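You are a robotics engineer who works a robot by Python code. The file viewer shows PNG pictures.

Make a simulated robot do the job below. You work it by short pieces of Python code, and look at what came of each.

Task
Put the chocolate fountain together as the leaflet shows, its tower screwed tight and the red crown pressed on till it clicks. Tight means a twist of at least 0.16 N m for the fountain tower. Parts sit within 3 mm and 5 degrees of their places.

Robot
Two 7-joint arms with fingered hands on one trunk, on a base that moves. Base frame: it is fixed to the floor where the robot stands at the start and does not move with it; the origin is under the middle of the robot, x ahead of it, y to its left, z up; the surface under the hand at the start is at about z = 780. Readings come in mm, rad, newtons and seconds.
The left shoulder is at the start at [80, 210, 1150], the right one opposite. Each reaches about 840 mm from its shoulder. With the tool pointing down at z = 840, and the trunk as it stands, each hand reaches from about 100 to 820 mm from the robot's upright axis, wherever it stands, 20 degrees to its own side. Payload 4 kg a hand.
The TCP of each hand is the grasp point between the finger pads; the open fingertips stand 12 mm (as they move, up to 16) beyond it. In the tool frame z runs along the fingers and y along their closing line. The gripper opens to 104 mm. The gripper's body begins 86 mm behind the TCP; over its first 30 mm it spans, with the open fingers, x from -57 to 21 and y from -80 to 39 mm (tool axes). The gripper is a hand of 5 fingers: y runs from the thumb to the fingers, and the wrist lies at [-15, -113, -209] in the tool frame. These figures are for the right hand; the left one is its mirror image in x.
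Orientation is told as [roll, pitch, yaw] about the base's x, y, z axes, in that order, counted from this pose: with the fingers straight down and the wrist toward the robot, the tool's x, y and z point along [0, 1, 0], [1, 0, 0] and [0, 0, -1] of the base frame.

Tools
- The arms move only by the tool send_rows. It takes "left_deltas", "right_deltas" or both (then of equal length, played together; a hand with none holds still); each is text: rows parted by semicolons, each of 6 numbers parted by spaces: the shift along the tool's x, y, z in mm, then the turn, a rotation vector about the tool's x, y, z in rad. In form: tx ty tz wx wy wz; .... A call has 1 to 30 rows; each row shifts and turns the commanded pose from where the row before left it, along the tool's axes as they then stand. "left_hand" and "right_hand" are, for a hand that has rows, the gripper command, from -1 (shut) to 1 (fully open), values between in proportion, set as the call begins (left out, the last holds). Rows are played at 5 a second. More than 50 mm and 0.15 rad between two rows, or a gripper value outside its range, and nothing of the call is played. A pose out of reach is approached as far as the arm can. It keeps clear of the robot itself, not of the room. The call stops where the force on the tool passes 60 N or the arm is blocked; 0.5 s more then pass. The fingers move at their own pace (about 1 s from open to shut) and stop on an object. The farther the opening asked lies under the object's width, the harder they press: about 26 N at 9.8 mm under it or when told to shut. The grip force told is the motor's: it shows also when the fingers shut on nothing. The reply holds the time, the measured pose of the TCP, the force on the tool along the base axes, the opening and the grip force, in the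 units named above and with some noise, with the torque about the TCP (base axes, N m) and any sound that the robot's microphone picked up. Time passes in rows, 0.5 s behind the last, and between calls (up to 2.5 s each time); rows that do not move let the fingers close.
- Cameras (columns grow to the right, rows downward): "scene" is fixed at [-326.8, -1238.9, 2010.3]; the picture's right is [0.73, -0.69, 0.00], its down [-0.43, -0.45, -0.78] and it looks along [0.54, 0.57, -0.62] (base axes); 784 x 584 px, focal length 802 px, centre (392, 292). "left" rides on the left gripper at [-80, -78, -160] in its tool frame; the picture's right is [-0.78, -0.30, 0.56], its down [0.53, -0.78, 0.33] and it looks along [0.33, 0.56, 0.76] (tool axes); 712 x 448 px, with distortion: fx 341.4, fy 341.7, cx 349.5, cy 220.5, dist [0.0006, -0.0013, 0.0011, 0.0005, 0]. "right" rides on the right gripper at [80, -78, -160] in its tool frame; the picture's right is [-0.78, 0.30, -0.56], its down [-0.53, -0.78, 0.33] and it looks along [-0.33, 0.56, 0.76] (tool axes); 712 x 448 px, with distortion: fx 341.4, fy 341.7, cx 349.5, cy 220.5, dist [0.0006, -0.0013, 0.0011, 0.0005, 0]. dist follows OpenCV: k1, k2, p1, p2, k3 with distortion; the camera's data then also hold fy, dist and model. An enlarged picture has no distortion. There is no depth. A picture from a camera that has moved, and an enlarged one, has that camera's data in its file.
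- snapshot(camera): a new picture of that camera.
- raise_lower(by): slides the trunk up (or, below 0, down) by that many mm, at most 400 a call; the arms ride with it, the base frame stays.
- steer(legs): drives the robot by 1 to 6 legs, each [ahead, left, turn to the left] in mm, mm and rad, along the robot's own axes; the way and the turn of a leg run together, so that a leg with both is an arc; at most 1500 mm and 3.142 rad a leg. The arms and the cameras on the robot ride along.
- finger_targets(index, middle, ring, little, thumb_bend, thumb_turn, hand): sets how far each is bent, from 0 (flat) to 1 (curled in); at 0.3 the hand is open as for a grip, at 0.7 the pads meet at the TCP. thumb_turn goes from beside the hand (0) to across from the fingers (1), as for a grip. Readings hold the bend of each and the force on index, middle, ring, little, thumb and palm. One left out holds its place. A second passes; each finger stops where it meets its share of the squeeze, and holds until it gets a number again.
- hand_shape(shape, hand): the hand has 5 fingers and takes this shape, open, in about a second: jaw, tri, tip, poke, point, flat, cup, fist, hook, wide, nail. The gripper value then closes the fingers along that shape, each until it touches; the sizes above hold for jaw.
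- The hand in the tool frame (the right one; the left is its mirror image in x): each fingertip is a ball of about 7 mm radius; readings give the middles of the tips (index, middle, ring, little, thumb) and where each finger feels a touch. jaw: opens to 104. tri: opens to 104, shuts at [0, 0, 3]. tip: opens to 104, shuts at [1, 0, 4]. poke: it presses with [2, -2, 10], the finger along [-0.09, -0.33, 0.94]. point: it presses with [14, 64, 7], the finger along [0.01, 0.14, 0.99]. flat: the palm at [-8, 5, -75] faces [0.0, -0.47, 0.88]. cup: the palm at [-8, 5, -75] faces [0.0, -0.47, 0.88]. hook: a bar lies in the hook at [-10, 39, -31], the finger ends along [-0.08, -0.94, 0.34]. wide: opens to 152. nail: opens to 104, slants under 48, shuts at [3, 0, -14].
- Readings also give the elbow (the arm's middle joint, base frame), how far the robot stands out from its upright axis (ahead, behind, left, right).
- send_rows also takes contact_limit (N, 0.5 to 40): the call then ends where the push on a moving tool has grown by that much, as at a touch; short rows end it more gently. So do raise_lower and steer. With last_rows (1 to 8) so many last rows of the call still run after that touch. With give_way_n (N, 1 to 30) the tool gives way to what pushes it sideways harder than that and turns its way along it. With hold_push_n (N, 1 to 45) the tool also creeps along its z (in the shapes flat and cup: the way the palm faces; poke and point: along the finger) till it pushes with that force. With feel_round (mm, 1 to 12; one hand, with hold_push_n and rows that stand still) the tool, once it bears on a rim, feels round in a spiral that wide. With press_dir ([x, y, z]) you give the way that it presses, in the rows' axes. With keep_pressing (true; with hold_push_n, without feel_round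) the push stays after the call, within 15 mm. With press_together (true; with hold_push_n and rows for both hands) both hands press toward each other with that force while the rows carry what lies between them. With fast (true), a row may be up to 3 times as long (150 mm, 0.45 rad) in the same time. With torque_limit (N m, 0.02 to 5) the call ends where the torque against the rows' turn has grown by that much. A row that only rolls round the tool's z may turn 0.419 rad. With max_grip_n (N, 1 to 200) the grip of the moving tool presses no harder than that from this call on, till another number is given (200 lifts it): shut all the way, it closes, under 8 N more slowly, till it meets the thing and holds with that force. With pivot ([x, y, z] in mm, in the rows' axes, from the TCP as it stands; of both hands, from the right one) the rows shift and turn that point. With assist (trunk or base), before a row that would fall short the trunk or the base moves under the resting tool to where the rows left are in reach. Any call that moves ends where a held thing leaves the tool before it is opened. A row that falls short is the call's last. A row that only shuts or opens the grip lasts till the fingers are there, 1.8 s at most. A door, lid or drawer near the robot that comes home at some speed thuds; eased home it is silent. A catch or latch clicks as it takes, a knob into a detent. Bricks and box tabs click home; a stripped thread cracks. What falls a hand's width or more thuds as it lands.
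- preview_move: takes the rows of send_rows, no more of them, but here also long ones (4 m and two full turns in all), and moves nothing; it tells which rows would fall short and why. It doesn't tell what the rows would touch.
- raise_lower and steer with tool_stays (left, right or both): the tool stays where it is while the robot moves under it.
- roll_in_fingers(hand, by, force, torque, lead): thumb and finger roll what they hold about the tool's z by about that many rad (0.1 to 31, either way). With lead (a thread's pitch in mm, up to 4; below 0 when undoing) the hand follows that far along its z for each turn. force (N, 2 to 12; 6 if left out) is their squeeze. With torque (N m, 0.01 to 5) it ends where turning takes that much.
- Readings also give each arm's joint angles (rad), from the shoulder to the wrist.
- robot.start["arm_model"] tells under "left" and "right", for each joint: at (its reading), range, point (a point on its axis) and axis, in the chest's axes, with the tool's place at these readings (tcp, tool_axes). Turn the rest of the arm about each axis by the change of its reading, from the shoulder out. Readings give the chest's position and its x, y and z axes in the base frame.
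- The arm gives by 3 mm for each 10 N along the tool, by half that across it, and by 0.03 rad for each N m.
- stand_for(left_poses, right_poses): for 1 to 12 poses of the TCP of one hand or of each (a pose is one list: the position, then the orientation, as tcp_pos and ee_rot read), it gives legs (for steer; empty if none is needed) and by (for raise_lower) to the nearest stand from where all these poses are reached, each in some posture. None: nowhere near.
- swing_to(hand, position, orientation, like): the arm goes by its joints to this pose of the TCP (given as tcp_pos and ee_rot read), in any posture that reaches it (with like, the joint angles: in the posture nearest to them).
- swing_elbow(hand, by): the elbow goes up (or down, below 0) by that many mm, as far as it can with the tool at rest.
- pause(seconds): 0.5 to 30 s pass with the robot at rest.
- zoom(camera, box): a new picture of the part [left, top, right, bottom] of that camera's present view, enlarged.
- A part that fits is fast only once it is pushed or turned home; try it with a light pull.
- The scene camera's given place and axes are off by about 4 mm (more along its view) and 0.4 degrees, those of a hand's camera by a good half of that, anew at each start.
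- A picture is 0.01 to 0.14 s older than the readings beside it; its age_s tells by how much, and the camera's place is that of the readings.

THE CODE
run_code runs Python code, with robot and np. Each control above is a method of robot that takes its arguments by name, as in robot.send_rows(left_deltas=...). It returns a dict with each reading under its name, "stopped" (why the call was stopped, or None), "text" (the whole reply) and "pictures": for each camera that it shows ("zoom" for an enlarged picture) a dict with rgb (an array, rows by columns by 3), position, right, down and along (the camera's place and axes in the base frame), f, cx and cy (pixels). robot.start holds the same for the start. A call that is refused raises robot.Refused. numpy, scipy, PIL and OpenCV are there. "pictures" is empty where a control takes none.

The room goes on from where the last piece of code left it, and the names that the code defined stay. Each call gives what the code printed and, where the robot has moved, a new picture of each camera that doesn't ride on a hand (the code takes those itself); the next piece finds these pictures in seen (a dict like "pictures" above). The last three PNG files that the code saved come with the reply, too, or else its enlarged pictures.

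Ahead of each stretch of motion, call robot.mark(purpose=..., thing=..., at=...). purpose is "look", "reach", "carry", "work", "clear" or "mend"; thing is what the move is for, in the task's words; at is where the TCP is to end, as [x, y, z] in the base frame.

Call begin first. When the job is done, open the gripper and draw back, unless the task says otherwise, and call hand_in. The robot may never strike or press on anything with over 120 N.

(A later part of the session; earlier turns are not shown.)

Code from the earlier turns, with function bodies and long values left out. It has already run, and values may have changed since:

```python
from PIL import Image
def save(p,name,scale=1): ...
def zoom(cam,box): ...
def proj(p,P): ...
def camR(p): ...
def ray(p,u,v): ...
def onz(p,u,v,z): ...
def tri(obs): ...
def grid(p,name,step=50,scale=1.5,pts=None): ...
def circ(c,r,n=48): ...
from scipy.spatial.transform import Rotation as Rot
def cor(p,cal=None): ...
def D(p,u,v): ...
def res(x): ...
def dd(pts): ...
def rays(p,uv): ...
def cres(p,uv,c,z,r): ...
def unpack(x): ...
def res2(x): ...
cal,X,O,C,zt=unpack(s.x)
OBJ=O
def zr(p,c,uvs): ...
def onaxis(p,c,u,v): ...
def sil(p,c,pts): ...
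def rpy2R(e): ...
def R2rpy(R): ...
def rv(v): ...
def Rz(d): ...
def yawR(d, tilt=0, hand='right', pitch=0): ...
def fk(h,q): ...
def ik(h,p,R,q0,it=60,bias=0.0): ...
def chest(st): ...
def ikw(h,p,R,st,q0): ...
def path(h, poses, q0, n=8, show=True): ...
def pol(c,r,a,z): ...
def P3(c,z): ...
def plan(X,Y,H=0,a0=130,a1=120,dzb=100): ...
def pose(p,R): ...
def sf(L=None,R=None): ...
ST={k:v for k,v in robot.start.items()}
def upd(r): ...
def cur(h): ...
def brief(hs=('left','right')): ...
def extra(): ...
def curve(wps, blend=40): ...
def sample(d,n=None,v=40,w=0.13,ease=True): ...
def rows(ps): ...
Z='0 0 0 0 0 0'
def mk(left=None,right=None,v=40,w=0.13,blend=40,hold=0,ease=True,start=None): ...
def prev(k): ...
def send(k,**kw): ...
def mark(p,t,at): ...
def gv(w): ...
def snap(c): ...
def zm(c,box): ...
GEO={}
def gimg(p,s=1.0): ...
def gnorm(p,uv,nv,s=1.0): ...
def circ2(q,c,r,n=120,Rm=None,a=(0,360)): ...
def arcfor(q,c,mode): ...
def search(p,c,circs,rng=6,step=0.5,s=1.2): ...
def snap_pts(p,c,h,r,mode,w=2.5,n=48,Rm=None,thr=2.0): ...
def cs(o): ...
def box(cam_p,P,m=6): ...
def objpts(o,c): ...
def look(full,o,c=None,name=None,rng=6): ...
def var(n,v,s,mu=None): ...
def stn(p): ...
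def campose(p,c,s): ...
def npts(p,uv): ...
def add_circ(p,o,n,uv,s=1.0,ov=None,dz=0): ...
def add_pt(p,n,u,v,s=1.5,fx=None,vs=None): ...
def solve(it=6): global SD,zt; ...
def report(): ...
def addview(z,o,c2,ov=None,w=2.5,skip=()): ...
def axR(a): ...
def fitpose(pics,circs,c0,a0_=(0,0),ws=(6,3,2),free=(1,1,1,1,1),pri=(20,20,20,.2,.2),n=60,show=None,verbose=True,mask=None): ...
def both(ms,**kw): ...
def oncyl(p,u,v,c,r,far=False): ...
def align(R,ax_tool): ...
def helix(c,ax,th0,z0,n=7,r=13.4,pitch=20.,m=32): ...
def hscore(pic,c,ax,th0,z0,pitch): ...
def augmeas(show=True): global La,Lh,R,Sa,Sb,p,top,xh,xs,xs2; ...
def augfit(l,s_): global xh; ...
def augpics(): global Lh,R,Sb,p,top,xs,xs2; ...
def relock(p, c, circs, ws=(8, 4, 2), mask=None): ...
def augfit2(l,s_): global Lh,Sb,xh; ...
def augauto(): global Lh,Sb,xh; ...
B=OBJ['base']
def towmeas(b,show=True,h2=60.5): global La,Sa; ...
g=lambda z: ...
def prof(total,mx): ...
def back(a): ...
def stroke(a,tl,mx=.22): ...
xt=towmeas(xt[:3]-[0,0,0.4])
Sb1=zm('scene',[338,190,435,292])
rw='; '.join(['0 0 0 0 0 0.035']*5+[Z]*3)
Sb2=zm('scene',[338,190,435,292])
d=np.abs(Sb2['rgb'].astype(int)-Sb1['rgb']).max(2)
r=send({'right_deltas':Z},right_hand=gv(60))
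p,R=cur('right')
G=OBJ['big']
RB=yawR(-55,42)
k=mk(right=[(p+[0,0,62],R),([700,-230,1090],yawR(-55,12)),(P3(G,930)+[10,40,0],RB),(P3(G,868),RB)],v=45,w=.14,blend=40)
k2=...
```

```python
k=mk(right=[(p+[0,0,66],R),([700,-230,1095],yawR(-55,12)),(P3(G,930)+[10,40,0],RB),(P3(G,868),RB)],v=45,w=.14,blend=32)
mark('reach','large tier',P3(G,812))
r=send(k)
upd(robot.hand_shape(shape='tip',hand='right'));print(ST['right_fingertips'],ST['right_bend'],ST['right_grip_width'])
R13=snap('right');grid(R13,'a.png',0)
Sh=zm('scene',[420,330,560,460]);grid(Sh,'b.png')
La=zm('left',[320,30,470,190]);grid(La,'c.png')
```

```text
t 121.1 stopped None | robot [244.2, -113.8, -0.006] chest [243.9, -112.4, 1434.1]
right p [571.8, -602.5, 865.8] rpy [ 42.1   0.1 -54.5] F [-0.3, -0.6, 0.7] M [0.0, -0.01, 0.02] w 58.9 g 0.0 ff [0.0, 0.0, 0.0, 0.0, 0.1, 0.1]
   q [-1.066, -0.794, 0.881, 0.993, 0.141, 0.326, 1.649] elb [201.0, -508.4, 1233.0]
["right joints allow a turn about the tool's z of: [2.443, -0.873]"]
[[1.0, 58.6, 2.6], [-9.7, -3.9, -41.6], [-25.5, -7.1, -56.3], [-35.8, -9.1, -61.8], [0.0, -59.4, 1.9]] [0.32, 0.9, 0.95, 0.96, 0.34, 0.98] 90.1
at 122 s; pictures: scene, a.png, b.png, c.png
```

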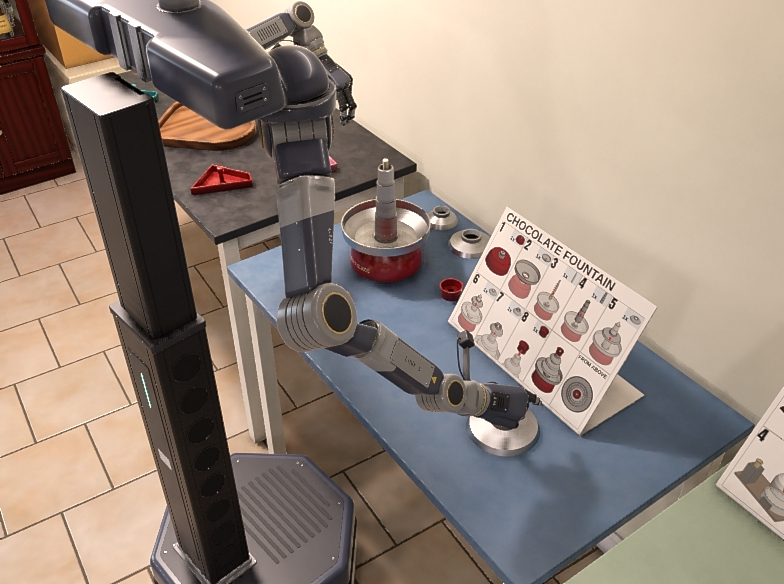

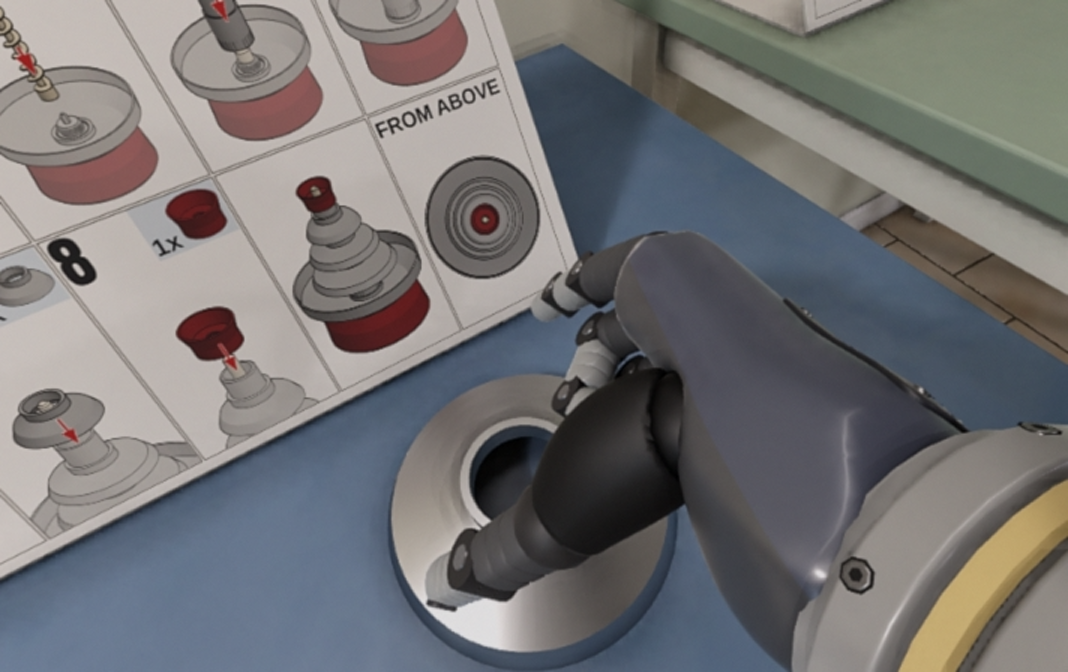

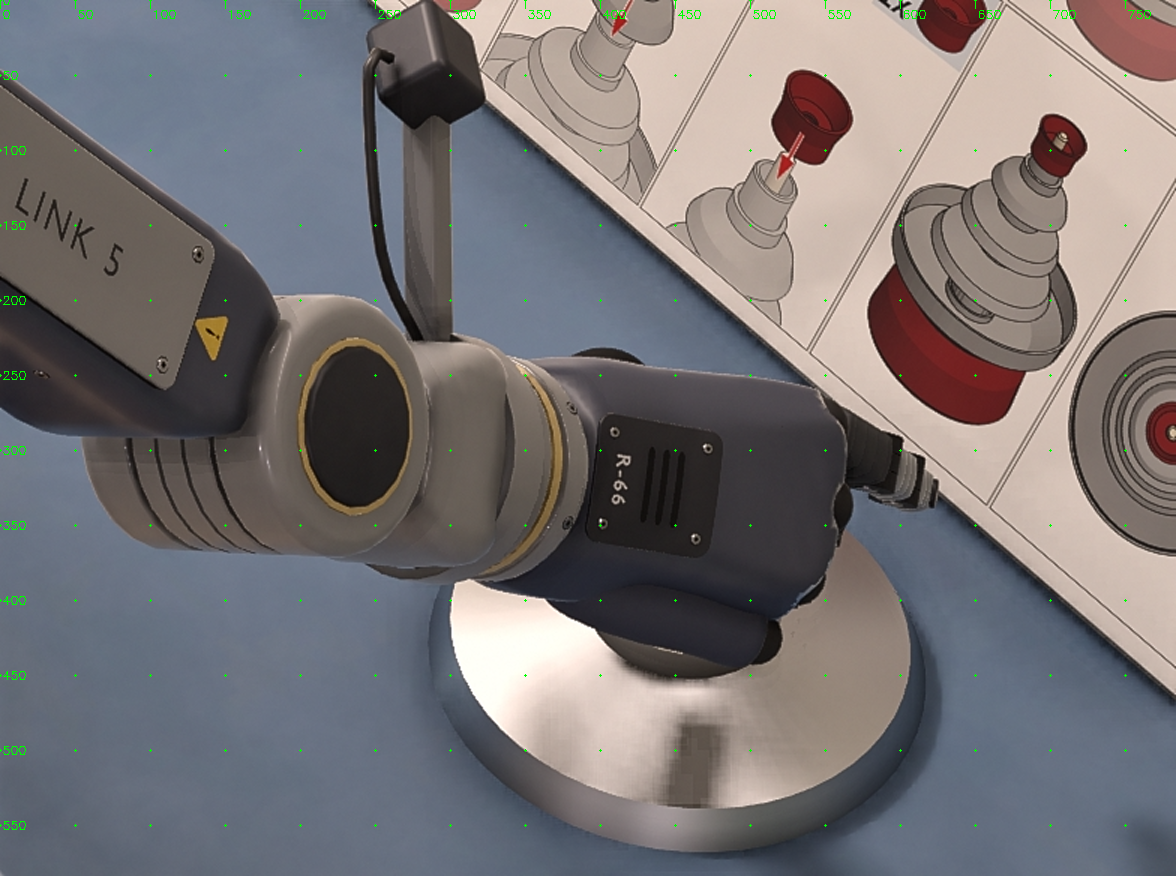

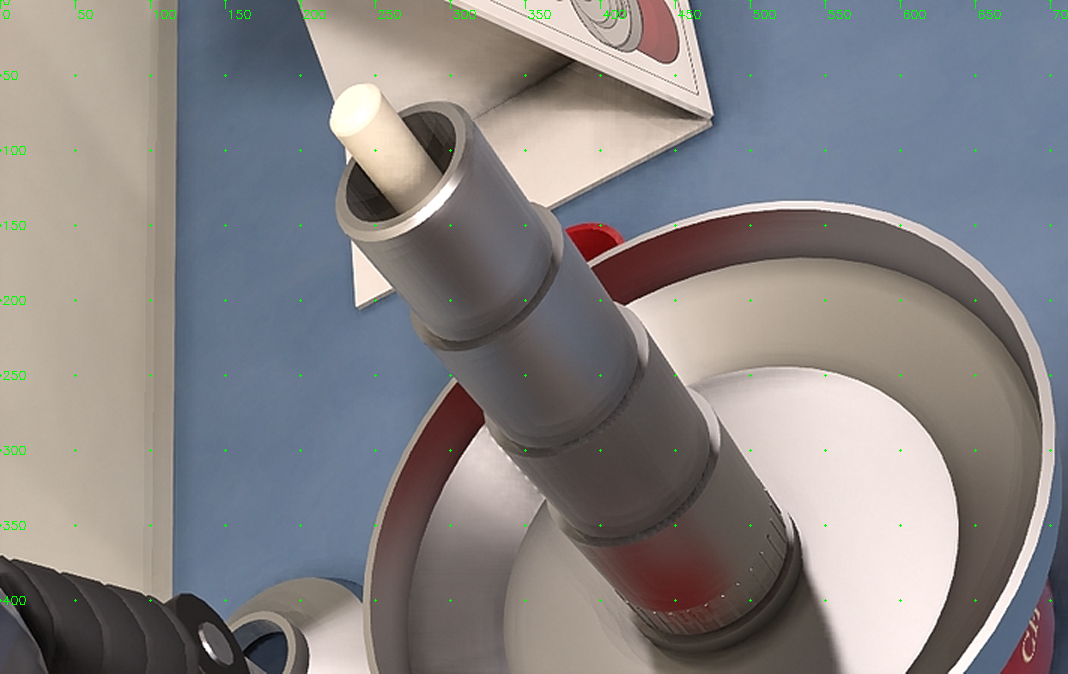

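```python
z,c2=look(R13,'big',name='a.png',rng=4);addview(z,'big',c2);solve(3);report()
Rf=zm('right',[340,165,460,290]);grid(Rf,'b.png')
S13=snap('scene');St=zm('scene',[352,150,420,250])
TOWA=[(190,14.4,'all'),(150.5,21.4,'near'),(105.5,24.4,'near'),(60.5,27.4,'near')]
xT=fitpose([La,St],TOWA,[775,-32,864.7],ws=(5,3,2),show=[None,'c.png'])
```

```text
right big [ 572.3 -600.   779. ] d [0.8 0.9] score 3.68
scene [-0.6  2.7 -0.9] [-0.43 -0.32 -0.23] sd [1.3 1.  1.3] [0.03 0.04 0.03]
left [ 0.9 -0.2 -0.1] [ 0.21 -0.13  0.11] sd [0.5 0.5 0.7] [0.05 0.04 0.04]
right [ 1.5  2.4 -4.2] [-0.15  0.21 -0.11] sd [0.5 0.5 0.6] [0.05 0.05 0.05]
zt 779.9 [0.6]
o_small [1012.3    3.7] [0.4 0.4] | o_mid [ 987.  -129.2] [0.4 0.4] | o_big [ 571.8 -600.5] [0.5 0.4] | o_bowl [ 569.4 -271.1] [0.4 0.4] | o_crown [ 798.7 -237.5] [0.4 0.4] | o_tower [ 903.1 -250. ] [0.4 0.4] | o_base [774.6 -32.6] [0.4 0.4] | o_auger [577.1 -69.2] [0.4 0.4] | p_pin [774.6 -32.6 895.6] [0.5 0.4 0.7] | p_auger [577.  -69.3 987.1] [0.4 0.4 0.7] | o_bowl2 [775.  -32.   74.9] [0.4 0.4 0.2] | 
fit c [775.1 -31.3 865.1] tilt deg [ 0.04 -0.03] n 427 med 0.39
at 122 s; pictures: a.png, b.png, c.png
```

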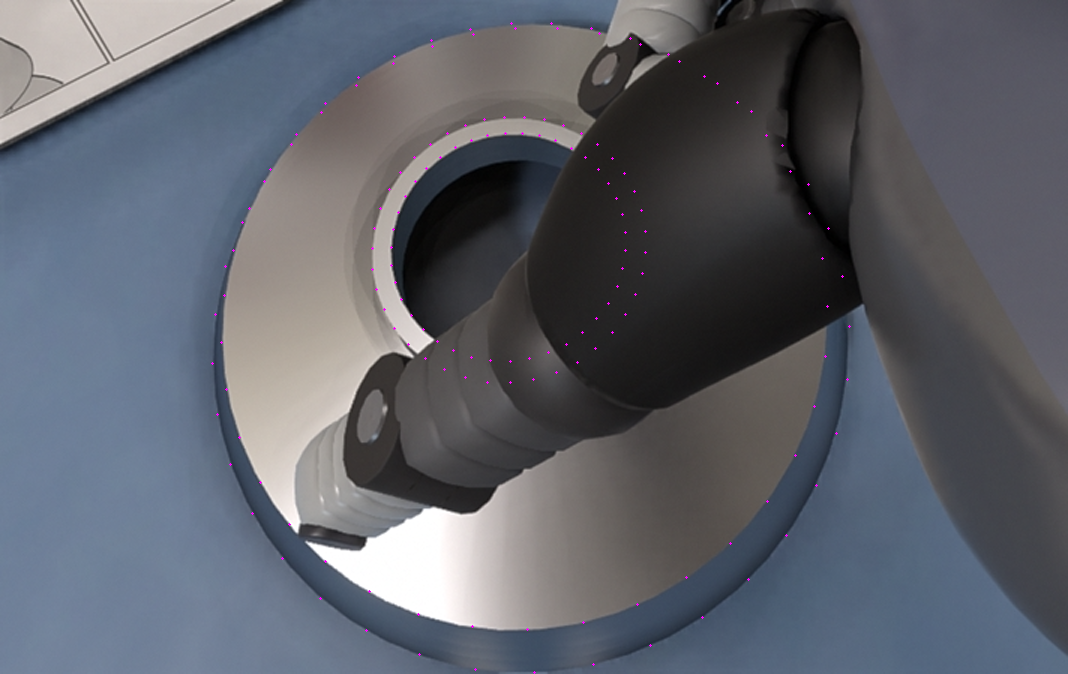

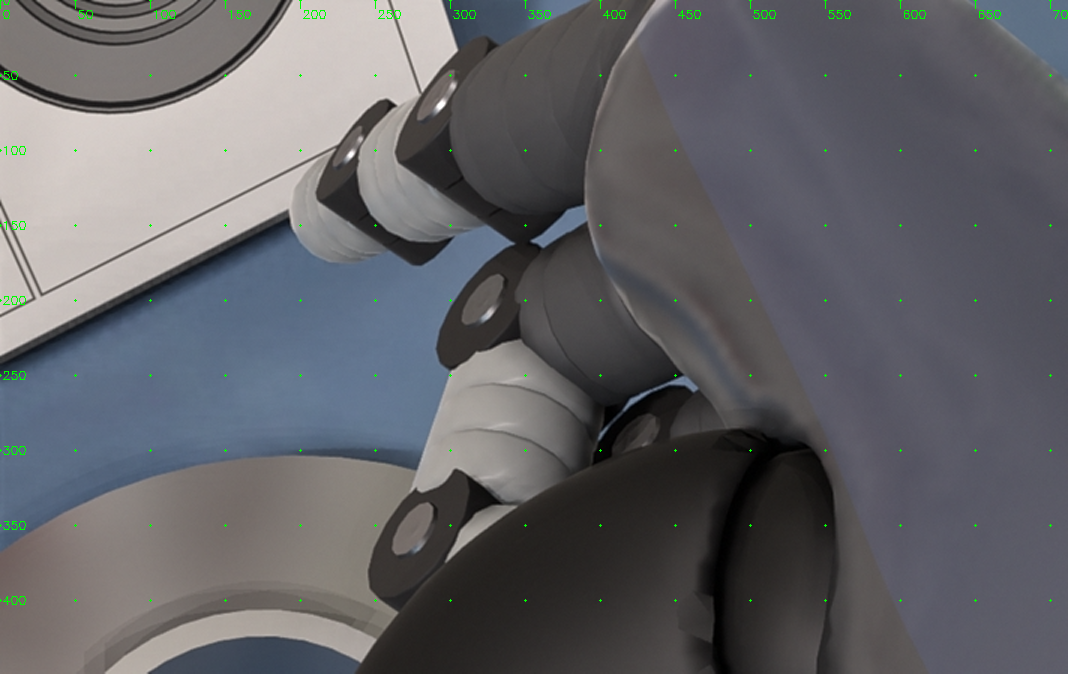

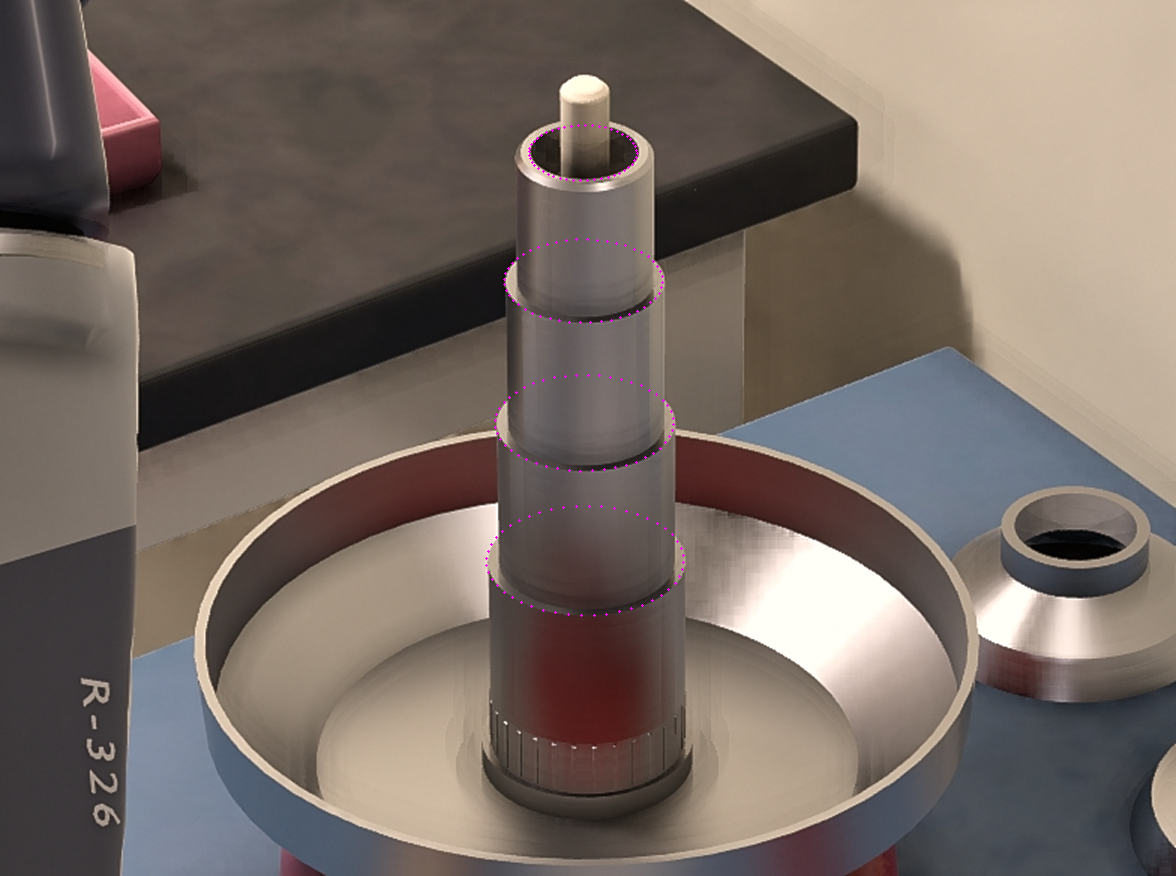

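```python
p,R=cur('right')
def tplane(pic,u,v,x):
    o,d=ray(cor(pic),*D(pic,u,v)[1:]);o=R.T@(o-p);d=R.T@d;return o+d*(x-o[0])/d[0]
J={'mPIP':tplane(Rf,484,298,-10+9.5),'mDIP':tplane(Rf,413,528,-10+9),'rPIP':tplane(Rf,637,432,-27+9.5),'iPIP':tplane(Rf,438,95,5+9.5),'iDIP':tplane(Rf,348,148,2.5+9)}
print({k:np.round(v) for k,v in J.items()})
for nm in('mPIP','mDIP','rPIP'):J[nm][0]-=9.5
J['rDIP']=np.array([-26,J['mDIP'][1]-6,J['mDIP'][2]-9]);J['lPIP']=np.array([-42,J['rPIP'][1]-8,J['rPIP'][2]-4]);J['lDIP']=np.array([-39,J['mDIP'][1]-8,J['mDIP'][2]-16])
for th in (36,40,44,48):
    t=np.radians(th);out=[]
    for nm in('mPIP','mDIP','rPIP','rDIP','lPIP','lDIP'):
        x,y,z=J[nm]-[0.5,0,3];h=x*np.sin(t)-z*np.cos(t);s=x*np.cos(t)+z*np.sin(t);r=np.hypot(s,y)
        out.append('%s h%.0f r%.0f cone%.0f'%(nm,h,r,h+30.5-np.interp(r,[29,68,74],[23.4,12,0])-10))
    print(th,out)
```

```text
{'mPIP': array([ -0.,  27., -35.]), 'mDIP': array([ -1.,   1., -34.]), 'rPIP': array([-18.,  19., -42.]), 'iPIP': array([ 14.,  40., -40.]), 'iDIP': array([ 12.,  47., -18.])}
36 ['mPIP h25 r41 cone25', 'mDIP h23 r31 cone21', 'rPIP h20 r52 cone24', 'rDIP h21 r49 cone24', 'lPIP h14 r64 cone22', 'lDIP h19 r63 cone27']
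40 ['mPIP h22 r42 cone23', 'mDIP h21 r32 cone19', 'rPIP h17 r53 cone21', 'rDIP h18 r50 cone21', 'lPIP h10 r65 cone18', 'lDIP h15 r65 cone23']
44 ['mPIP h20 r44 cone21', 'mDIP h19 r33 cone17', 'rPIP h13 r54 cone18', 'rDIP h15 r51 cone18', 'lPIP h6 r65 cone13', 'lDIP h11 r65 cone18']
48 ['mPIP h18 r45 cone19', 'mDIP h16 r35 cone15', 'rPIP h10 r55 cone14', 'rDIP h11 r52 cone15', 'lPIP h1 r66 cone9', 'lDIP h6 r66 cone14']
at 122 s; pictures: none, as the robot has not moved
```

```python
PC=np.array([0.5,0,3.6]);G=OBJ['big'];RB=yawR(-55,46);g=P3(G,zt+30.8)-RB@PC
mark('reach','large tier',g)
r=send(mk(right=[(g+[0,0,22],RB),(g,RB)],v=16,blend=10),right_hand=gv(78));print(g,ST['right_fingertips'],ST['right_bend'])
def tiercircs(o): return [tuple(GEO[o]['col_o'])+('all',),tuple(GEO[o]['col_i'])+('all',),tuple(GEO[o]['sh'])+('all',)]
def tiermeas(h,o,c0,free=(1,1,0,0,0),name='a.png',ws=(8,5,3,2),a0=(0,0),extra=(),circs=None):
    F=snap(h);z=zm(h,box(F,np.vstack([circ(np.array(c0)+[0,0,hh],rr) for hh,rr,m in tiercircs(o)])))
    x=fitpose([z]+list(extra),circs or tiercircs(o),c0,a0,ws=ws,free=free,show=[name]+['b.png','c.png'][:len(extra)],n=100)
    p,R=cur(h);ax=axR(x[3:])[:,2];print('pinch pt in tool',np.round(R.T@(x[:3]+30.8*ax-p),1),'axis in tool',np.round(R.T@ax,3));return x,z
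x,z=tiermeas('right','big',P3(G,zt),free=(1,1,1,0,0))
```

```text
t 123.8 stopped None | robot [244.2, -113.8, -0.006] chest [244.1, -111.8, 1427.4]
right p [568.8, -602.6, 812.6] rpy [ 45.9  -0.1 -55.1] F [0.2, 0.1, -0.3] M [0.02, 0.01, 0.04] w 81.5 g 0.1 ff [0.1, 0.1, 0.0, 0.0, 0.0, 0.0]
   q [-1.208, -0.648, 0.986, 0.635, 0.154, 0.572, 1.635] elb [237.8, -492.1, 1195.6]
["right joints allow a turn about the tool's z of: [1.047, -0.349]"]
[ 569.38391658 -602.16066736  812.83302107] [[-0.3, 46.4, 4.3], [-9.0, -4.1, -47.2], [-25.5, -7.1, -56.3], [-35.8, -9.1, -61.8], [-0.4, -47.0, 3.0]] [0.4, 0.93, 0.95, 0.96, 0.39, 0.99]
fit c [ 570.9 -600.7  779.6] tilt deg [-0.  0.] n 263 med 0.2
pinch pt in tool [ 0.4 -0.3  3.5] axis in tool [ 0.718  0.001 -0.696]
at 124 s; pictures: scene, a.png
```

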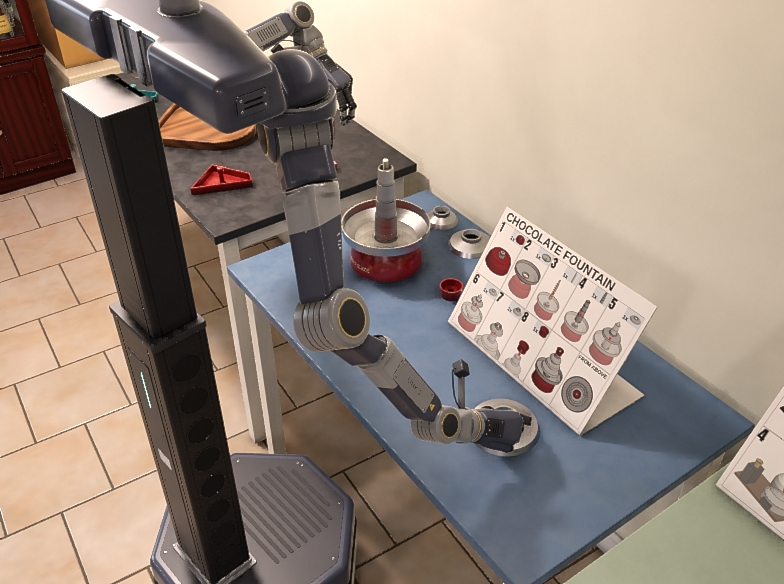

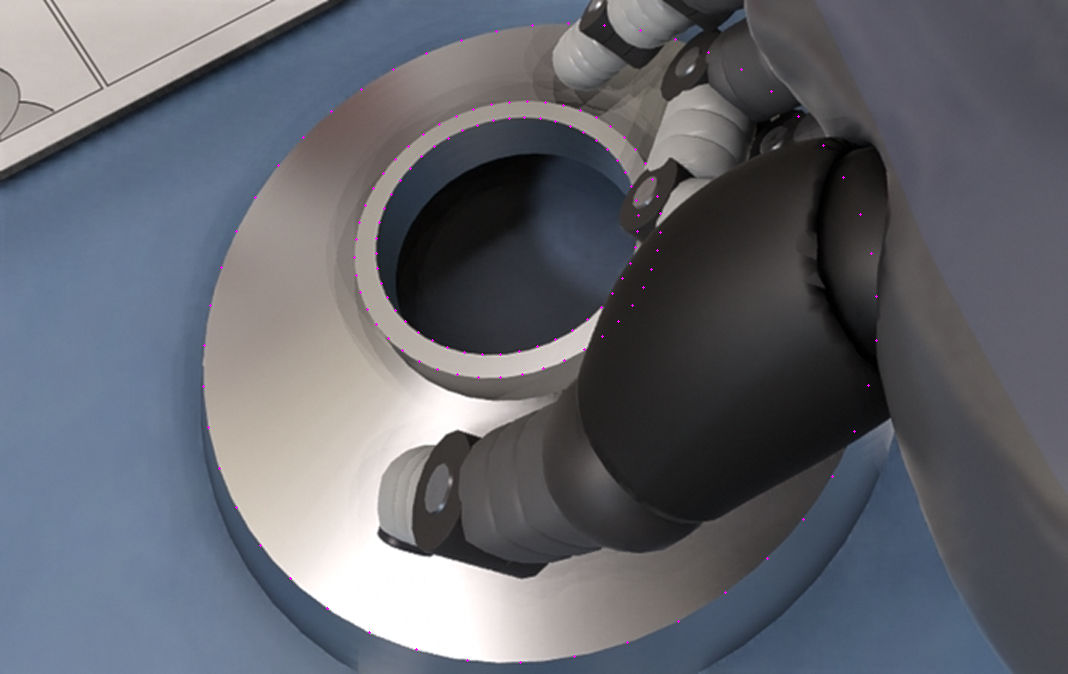

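```python
r=send({'right_deltas':Z+'; '+Z},right_hand=-1,max_grip_n=14);print(ST['right_fingertips'],ST['right_bend'])
ff=ST['right_finger forces']
if ff[0]>3 and ff[4]>3:
    p,R=cur('right');mark('carry','large tier',[775,-32,940])
    r=send(mk(right=[(p+[0,0,30],R)],v=10));print(ST['right_fingertips'],ST['right_bend'])
p,R=cur('right')
x,z=tiermeas('right','big',p+R@PC-[0,0,30.8],free=(1,1,1,1,1))
```

```text
t 125.9 stopped None | robot [244.2, -113.8, -0.006] chest [244.0, -111.7, 1427.4]
right p [568.8, -602.4, 812.3] rpy [ 45.7   0.  -55.1] F [0.0, -1.0, 2.3] M [-0.01, -0.08, -0.06] w 51.4 g 14.4 ff [13.6, 0.0, 0.0, 0.0, 12.5, 0.0]
   q [-1.206, -0.646, 0.988, 0.635, 0.154, 0.571, 1.632] elb [237.8, -492.1, 1195.6]
["right joints allow a turn about the tool's z of: [1.047, -0.349]"]
[[0.7, 31.3, 4.4], [-9.3, -4.7, -50.8], [-25.0, -7.1, -59.4], [-35.7, -7.5, -66.0], [0.4, -36.0, 3.4]] [0.51, 0.95, 0.98, 0.99, 0.49, 1.0]
t 127.7 stopped None | robot [244.2, -113.8, -0.006] chest [244.2, -111.9, 1427.4]
right p [568.8, -601.8, 843.1] rpy [ 46.2   0.1 -55.1] F [-0.1, -0.4, -1.3] M [0.0, 0.02, -0.02] w 50.4 g 14.0 ff [13.6, 0.0, 0.0, 0.0, 13.4, 0.0]
   q [-1.1, -0.73, 0.909, 0.838, 0.147, 0.476, 1.663] elb [212.2, -501.2, 1213.0]
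["right joints allow a turn about the tool's z of: [1.047, -0.524]"]
[[0.8, 30.1, 4.7], [-9.3, -2.9, -57.9], [-24.5, -3.9, -66.3], [-36.2, -4.4, -70.1], [0.2, -35.7, 2.9]] [0.52, 1.0, 1.0, 1.0, 0.49, 1.0]
fit c [ 567.5 -598.2  813.9] tilt deg [ 3.3 -1.7] n 139 med 0.73
pinch pt in tool [ 2.4 -2.   0.3] axis in tool [ 0.741  0.055 -0.669]
at 128 s; pictures: scene, a.png
```

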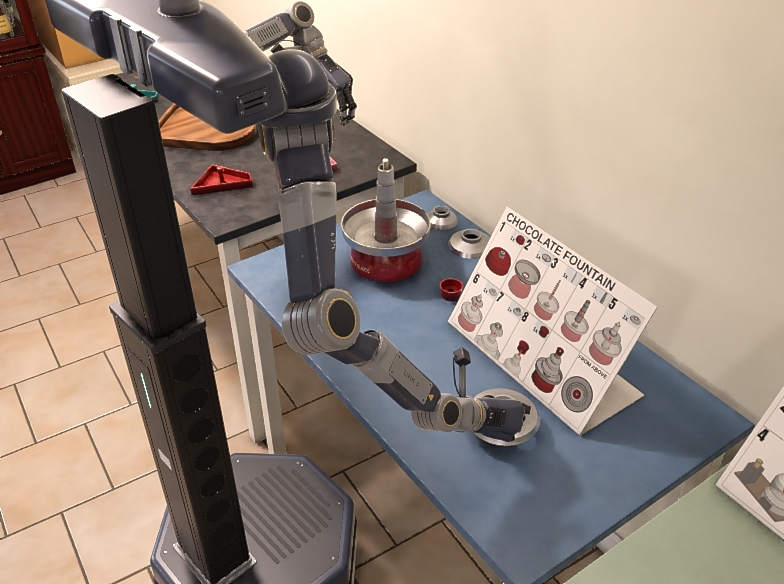

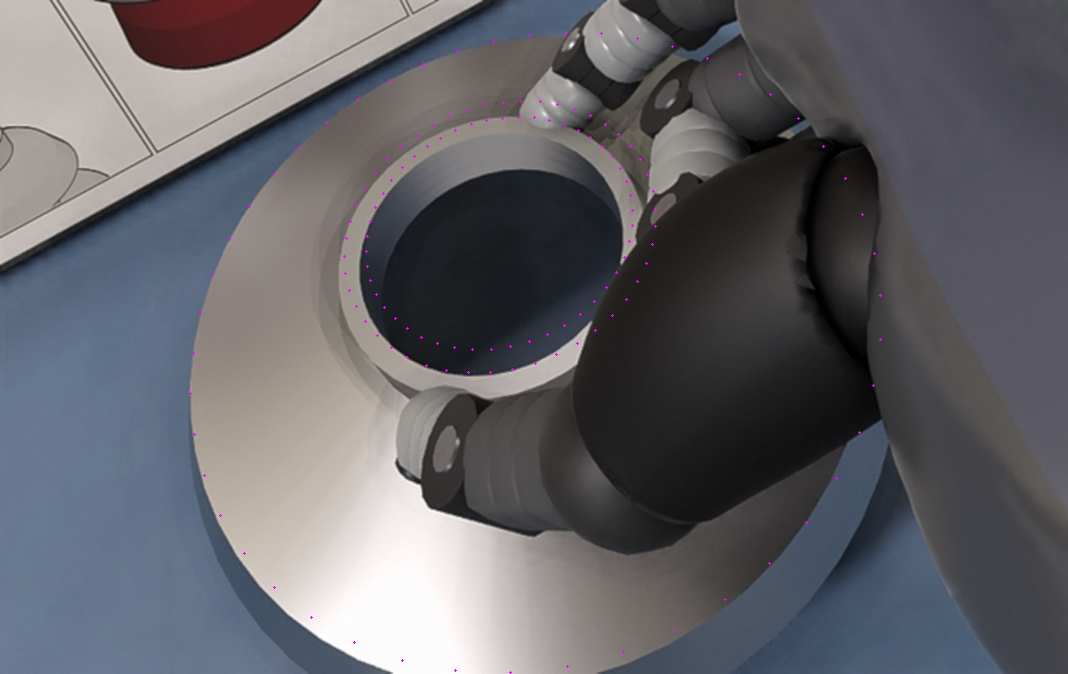

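```python
def tiermeas(h,o,c0,free=(1,1,1,1,1),name='a.png',ws=(5,3,2),a0=(0,0),extra=(),circs=None,rng=5):
    F=snap(h);z=zm(h,box(F,np.vstack([circ(np.array(c0)+[0,0,hh],rr+3) for hh,rr,m in tiercircs(o)])))
    if rng: c0,sc=search(z,c0,tiercircs(o),rng,0.25)
    x=fitpose([z]+list(extra),circs or tiercircs(o),c0,a0,ws=ws,free=free,show=[name]+['b.png','c.png'][:len(extra)],n=100)
    p,R=cur(h);ax=axR(x[3:])[:,2];print('pinch pt in tool',np.round(R.T@(x[:3]+30.8*ax-p),1),'axis in tool',np.round(R.T@ax,3));return x,z
Sh=zm('scene',[460,380,550,455])
x,z=tiermeas('right','big',p+R@[0.5,-2.8,3.6]-[0,0,30.8]);print(p+R@[0.5,-2.8,3.6]-[0,0,30.8])
grid(cor(Sh),'b.png',0,1.5,[circ([0,0,h],r)@axR(x[3:]).T+x[:3] for h,r in(GEO['big']['sh'],GEO['big']['bot'])])
```

```text
fit c [ 568.8 -596.3  809.9] tilt deg [0.68 0.48] n 258 med 0.19
pinch pt in tool [ 0.8 -4.5  4.3] axis in tool [ 0.732 -0.002 -0.682]
[ 569.61110852 -597.81613079  810.17376175]
at 128 s; pictures: a.png, b.png
```

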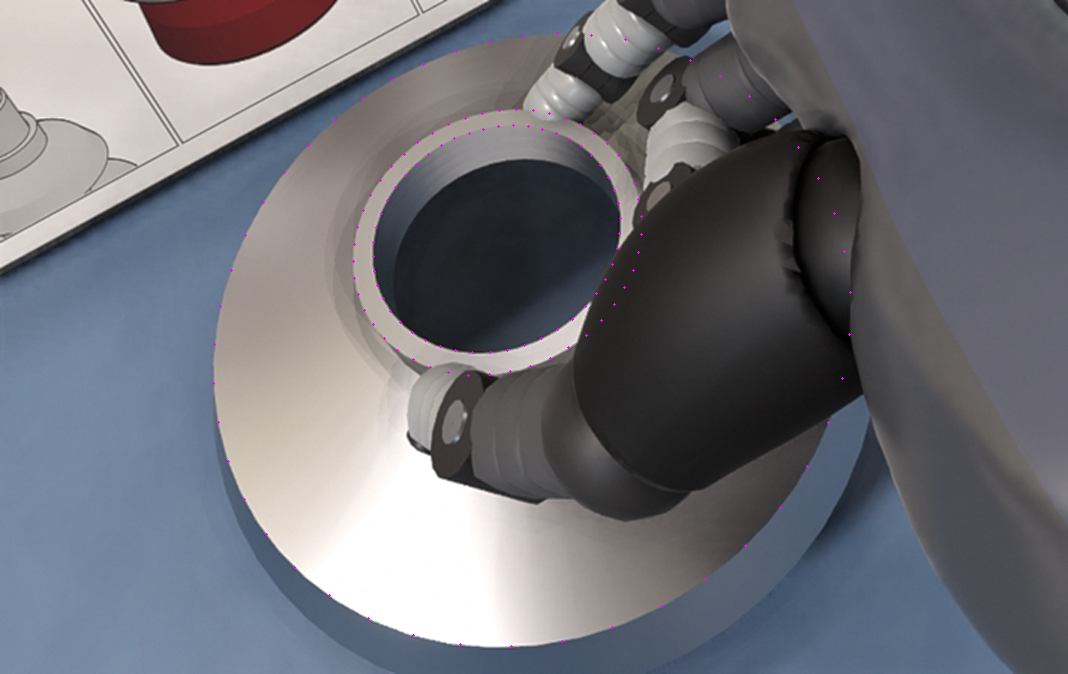

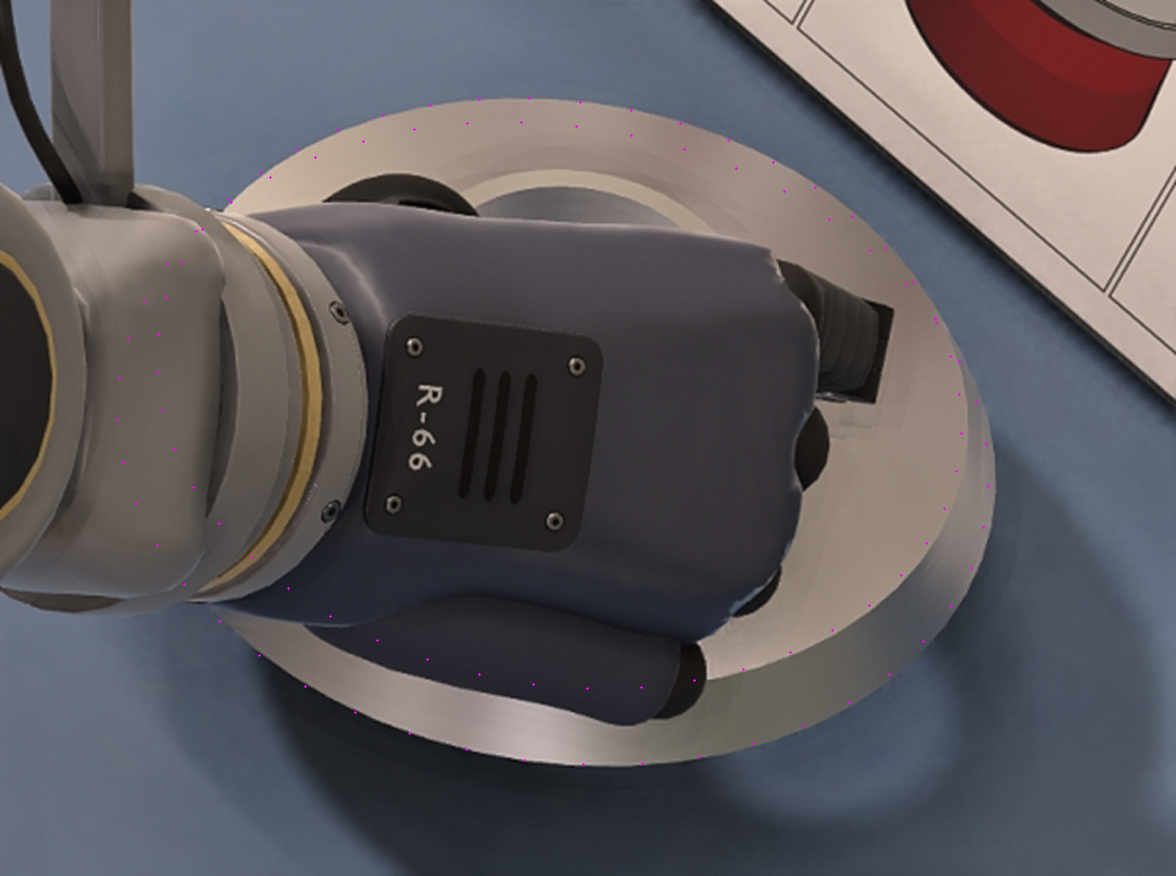

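```python
xT=fitpose([La,St],TOWA,[775,-31.5,865.2],ws=(3,2));TW=xT[:3].copy()
def inhand(h,x):
    p,R=cur(h);return R.T@(x[:3]-p),R.T@axR(x[3:])[:,2]
cT,aT=inhand('right',x)
R2=align(Rz(25)@R,aT)
def tp(c,R): return np.array(c,float)-R@cT
wp=[(tp([585,-520,985],R),R),(tp([690,-215,1100],R2),R2),(tp([TW[0]-6,TW[1]-14,1100],R2),R2),(tp(P3(TW,1075),R2),R2),(tp(P3(TW,1006),R2),R2)]
k=mk(right=wp,v=40,blend=24);prev(k)
d=curve([cur('right')]+wp,24);c=d[:,:3]+Rot.from_quat(d[:,3:]).apply(cT);rr=np.hypot(*(c[:,:2]-TW[:2]).T)
print([(round(a),round(b)) for a,b in zip(rr[-110::6],c[-110::6,2])])
print(robot.preview_move(**mk(right=wp+[(tp(P3(TW,904),R2),R2)],v=60))['text'][:300])
```

```text
fit c [775.1 -31.3 865.1] tilt deg [ 0.04 -0.02] n 427 med 0.4
{'right_deltas': 22}
every row is in reach
right fingertips at the last pose, as now bent (base frame): [[803.0, -48.0, 1036.0], [749.0, -76.0, 1071.0], [739.0, -90.0, 1065.0], [733.0, -99.0, 1059.0], [745.0, -16.0, 1036.0]]
[(133, 1100), (121, 1100), (109, 1100), (97, 1100), (85, 1100), (73, 1100), (61, 1100), (49, 1100), (37, 1100), (26, 1098), (17, 1094), (9, 1087), (4, 1078), (1, 1067), (0, 1055), (0, 1043), (0, 1032), (0, 1020), (0, 1008)]
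every row is in reach
right fingertips at the last pose, as now bent (base frame): [[803.0, -48.0, 934.0], [749.0, -76.0, 969.0], [740.0, -90.0, 963.0], [733.0, -100.0, 957.0], [746.0, -16.0, 934.0]]
at 128 s; pictures: scene
```

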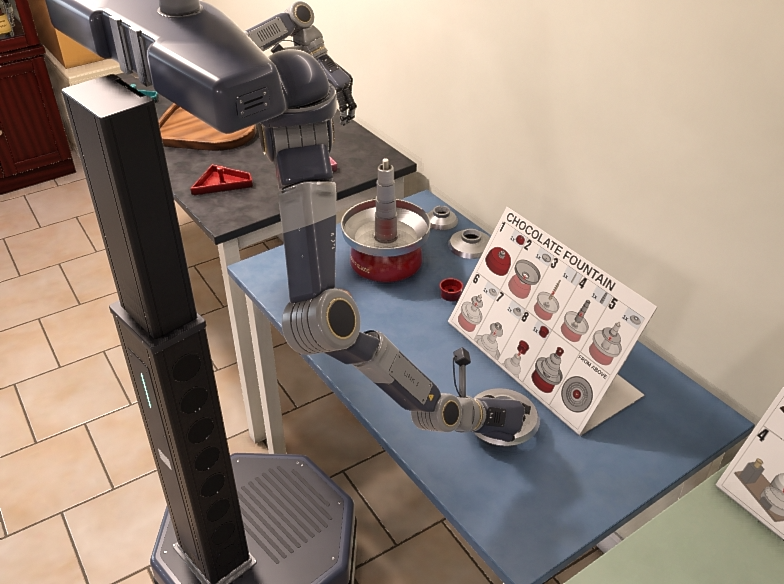

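```python
wp=[(tp([585,-520,985],R),R),(tp([690,-215,1098],R2),R2),(tp([TW[0]-6,TW[1]-14,1098],R2),R2),(tp(P3(TW,1082),R2),R2),(tp(P3(TW,1058),R2),R2)]
r=send(mk(right=wp,v=38,blend=24));print(ST['right_fingertips'])
p,R=cur('right')
x,z=tiermeas('right','big',p+R@cT);print(TW[:2]-x[:2])
La=zm('left',[260,0,460,130]);grid(cor(La),'b.png',0,1.5,[circ([0,0,h],r)@axR(x[3:]).T+x[:3] for h,r in(GEO['big']['sh'],GEO['big']['bot'],GEO['big']['col_o'])])
```

```text
t 132.6 stopped None | robot [244.2, -113.9, -0.006] chest [245.3, -111.0, 1427.9]
right p [777.6, -32.6, 1089.4] rpy [ 47.1  -0.2 -29.9] F [0.4, 0.6, -0.4] M [-0.02, -0.03, -0.02] w 49.2 g 14.2 ff [12.9, 0.0, 0.0, 0.0, 12.6, 0.1]
   q [-1.44, 0.396, 1.045, 1.566, -0.482, -0.766, 1.215] elb [315.9, -214.1, 1146.8]
["right joints allow a turn about the tool's z of: [3.316, -0.524]"]
[[0.8, 30.1, 4.7], [-9.3, -2.9, -57.9], [-24.5, -3.9, -66.3], [-36.2, -4.4, -70.1], [0.1, -35.1, 3.0]]
fit c [ 775.1  -27.4 1056.4] tilt deg [0.65 0.88] n 260 med 0.2
pinch pt in tool [ 1.  -4.7  4.3] axis in tool [ 0.745  0.006 -0.667]
[ 0.01115509 -3.92305194]
at 133 s; pictures: scene, a.png, b.png
```

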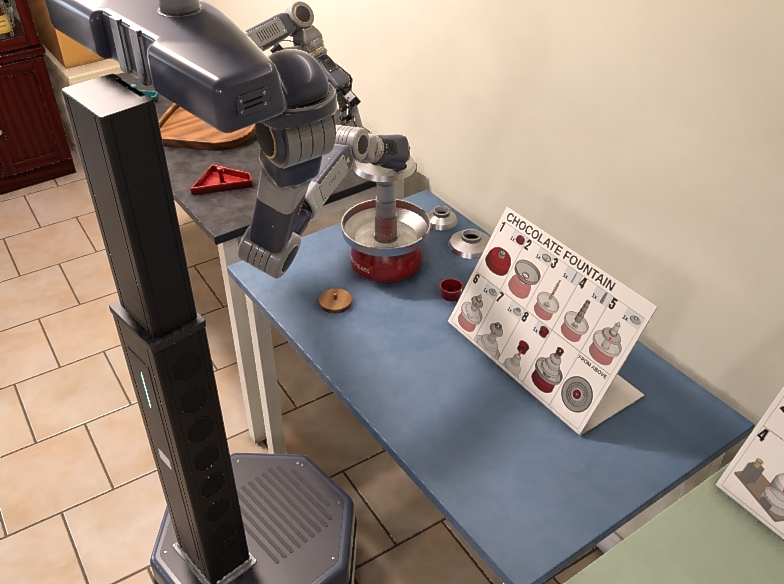

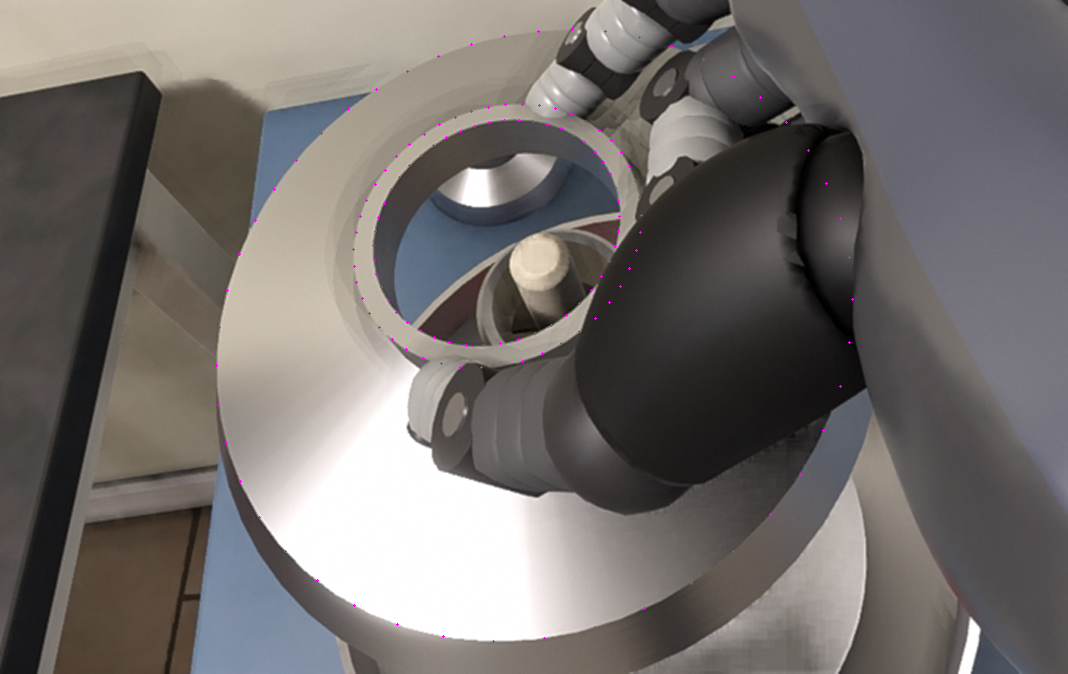

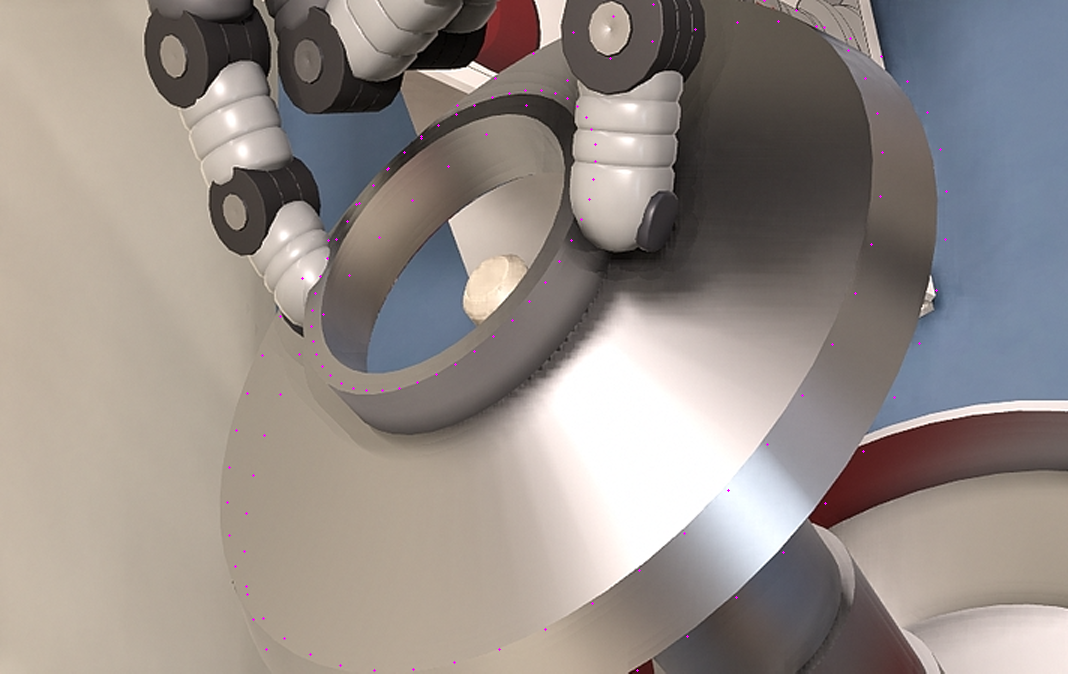

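```python
TC={'left':lambda o:[tuple(GEO[o]['col_o'])+('all',),tuple(GEO[o]['col_i'])+('all',),tuple(GEO[o]['sh'])+('near',),tuple(GEO[o]['bot'])+('near',),tuple(GEO[o]['col_b'])+('near',)]}
xl=fitpose([La],TC['left']('big'),x[:3],x[3:],ws=(12,8,5,3,2),show=['b.png'],n=100)
p,R=cur('right')
def col(x,h=27): return x[:3]+h*axR(x[3:])[:,2]
print('collar',col(xl),col(x),TW)
def moveto(h,x,z,tilt=1.0,h0=27):
    # pose of the hand that puts the collar's middle on the tower's axis with the tier's foot at z
    p,R=cur(h);c=col(x,h0);Q=axR(-tilt*x[3:]);return P3(TW,z+h0)+Q@(p-c),Q@R
xa=xl.copy();xa[3:]=(xl[3:]+x[3:])/2
g1=moveto('right',xa,1044);g2=moveto('right',xa,1002)
r=send(mk(right=[g1,g2],v=14,blend=6))
def both_meas(h,o,c0,a0=(0,0),ws=(12,8,5,3,2)):
    F=snap('left');La=zm('left',box(F,np.vstack([circ(np.array(c0)+[0,0,hh],rr+4) for hh,rr,m in TC['left'](o)])))
    c1,_=search(La,c0,TC['left'](o),3,.25)
    xl=fitpose([La],TC['left'](o),c1,a0,ws=(5,3,2),show=['b.png'],n=100)
    x,z=tiermeas(h,o,c0)
    print('collar off left',np.round(col(xl)[:2]-TW[:2],2),'right',np.round(col(x)[:2]-TW[:2],2));return xl,x,La,z
xl,x,La,z=both_meas('right','big',P3(TW,1002))
```

```text
fit c [ 776.6  -27.5 1056.8] tilt deg [0.76 0.96] n 378 med 0.29
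collar [ 776.92776291  -27.04459611 1083.8266318 ] [ 775.37782877  -26.95338713 1083.40433412] [775.08069496 -31.2890786  865.14109083]
t 135.0 stopped None | robot [244.2, -113.8, -0.006] chest [245.4, -110.9, 1427.9]
right p [772.6, -38.6, 1034.9] rpy [ 48.1  -0.1 -30. ] F [0.2, 0.8, -1.2] M [0.01, 0.03, -0.04] w 49.2 g 14.1 ff [12.9, 0.1, 0.0, 0.0, 12.6, 0.0]
   q [-1.47, 0.307, 1.079, 1.45, -0.485, -0.604, 1.33] elb [311.4, -238.3, 1138.2]
["right joints allow a turn about the tool's z of: [3.316, -0.524]"]
fit c [ 773.6  -33.6 1002.7] tilt deg [0.64 0.08] n 425 med 0.29
fit c [ 772.1  -32.7 1003.7] tilt deg [0.45 0.06] n 229 med 0.22
pinch pt in tool [ 3.1 -3.2  4. ] axis in tool [ 0.747  0.008 -0.665]
collar off left [-1.22 -2.29] right [-2.74 -1.36]
at 135 s; pictures: scene, b.png, a.png
```

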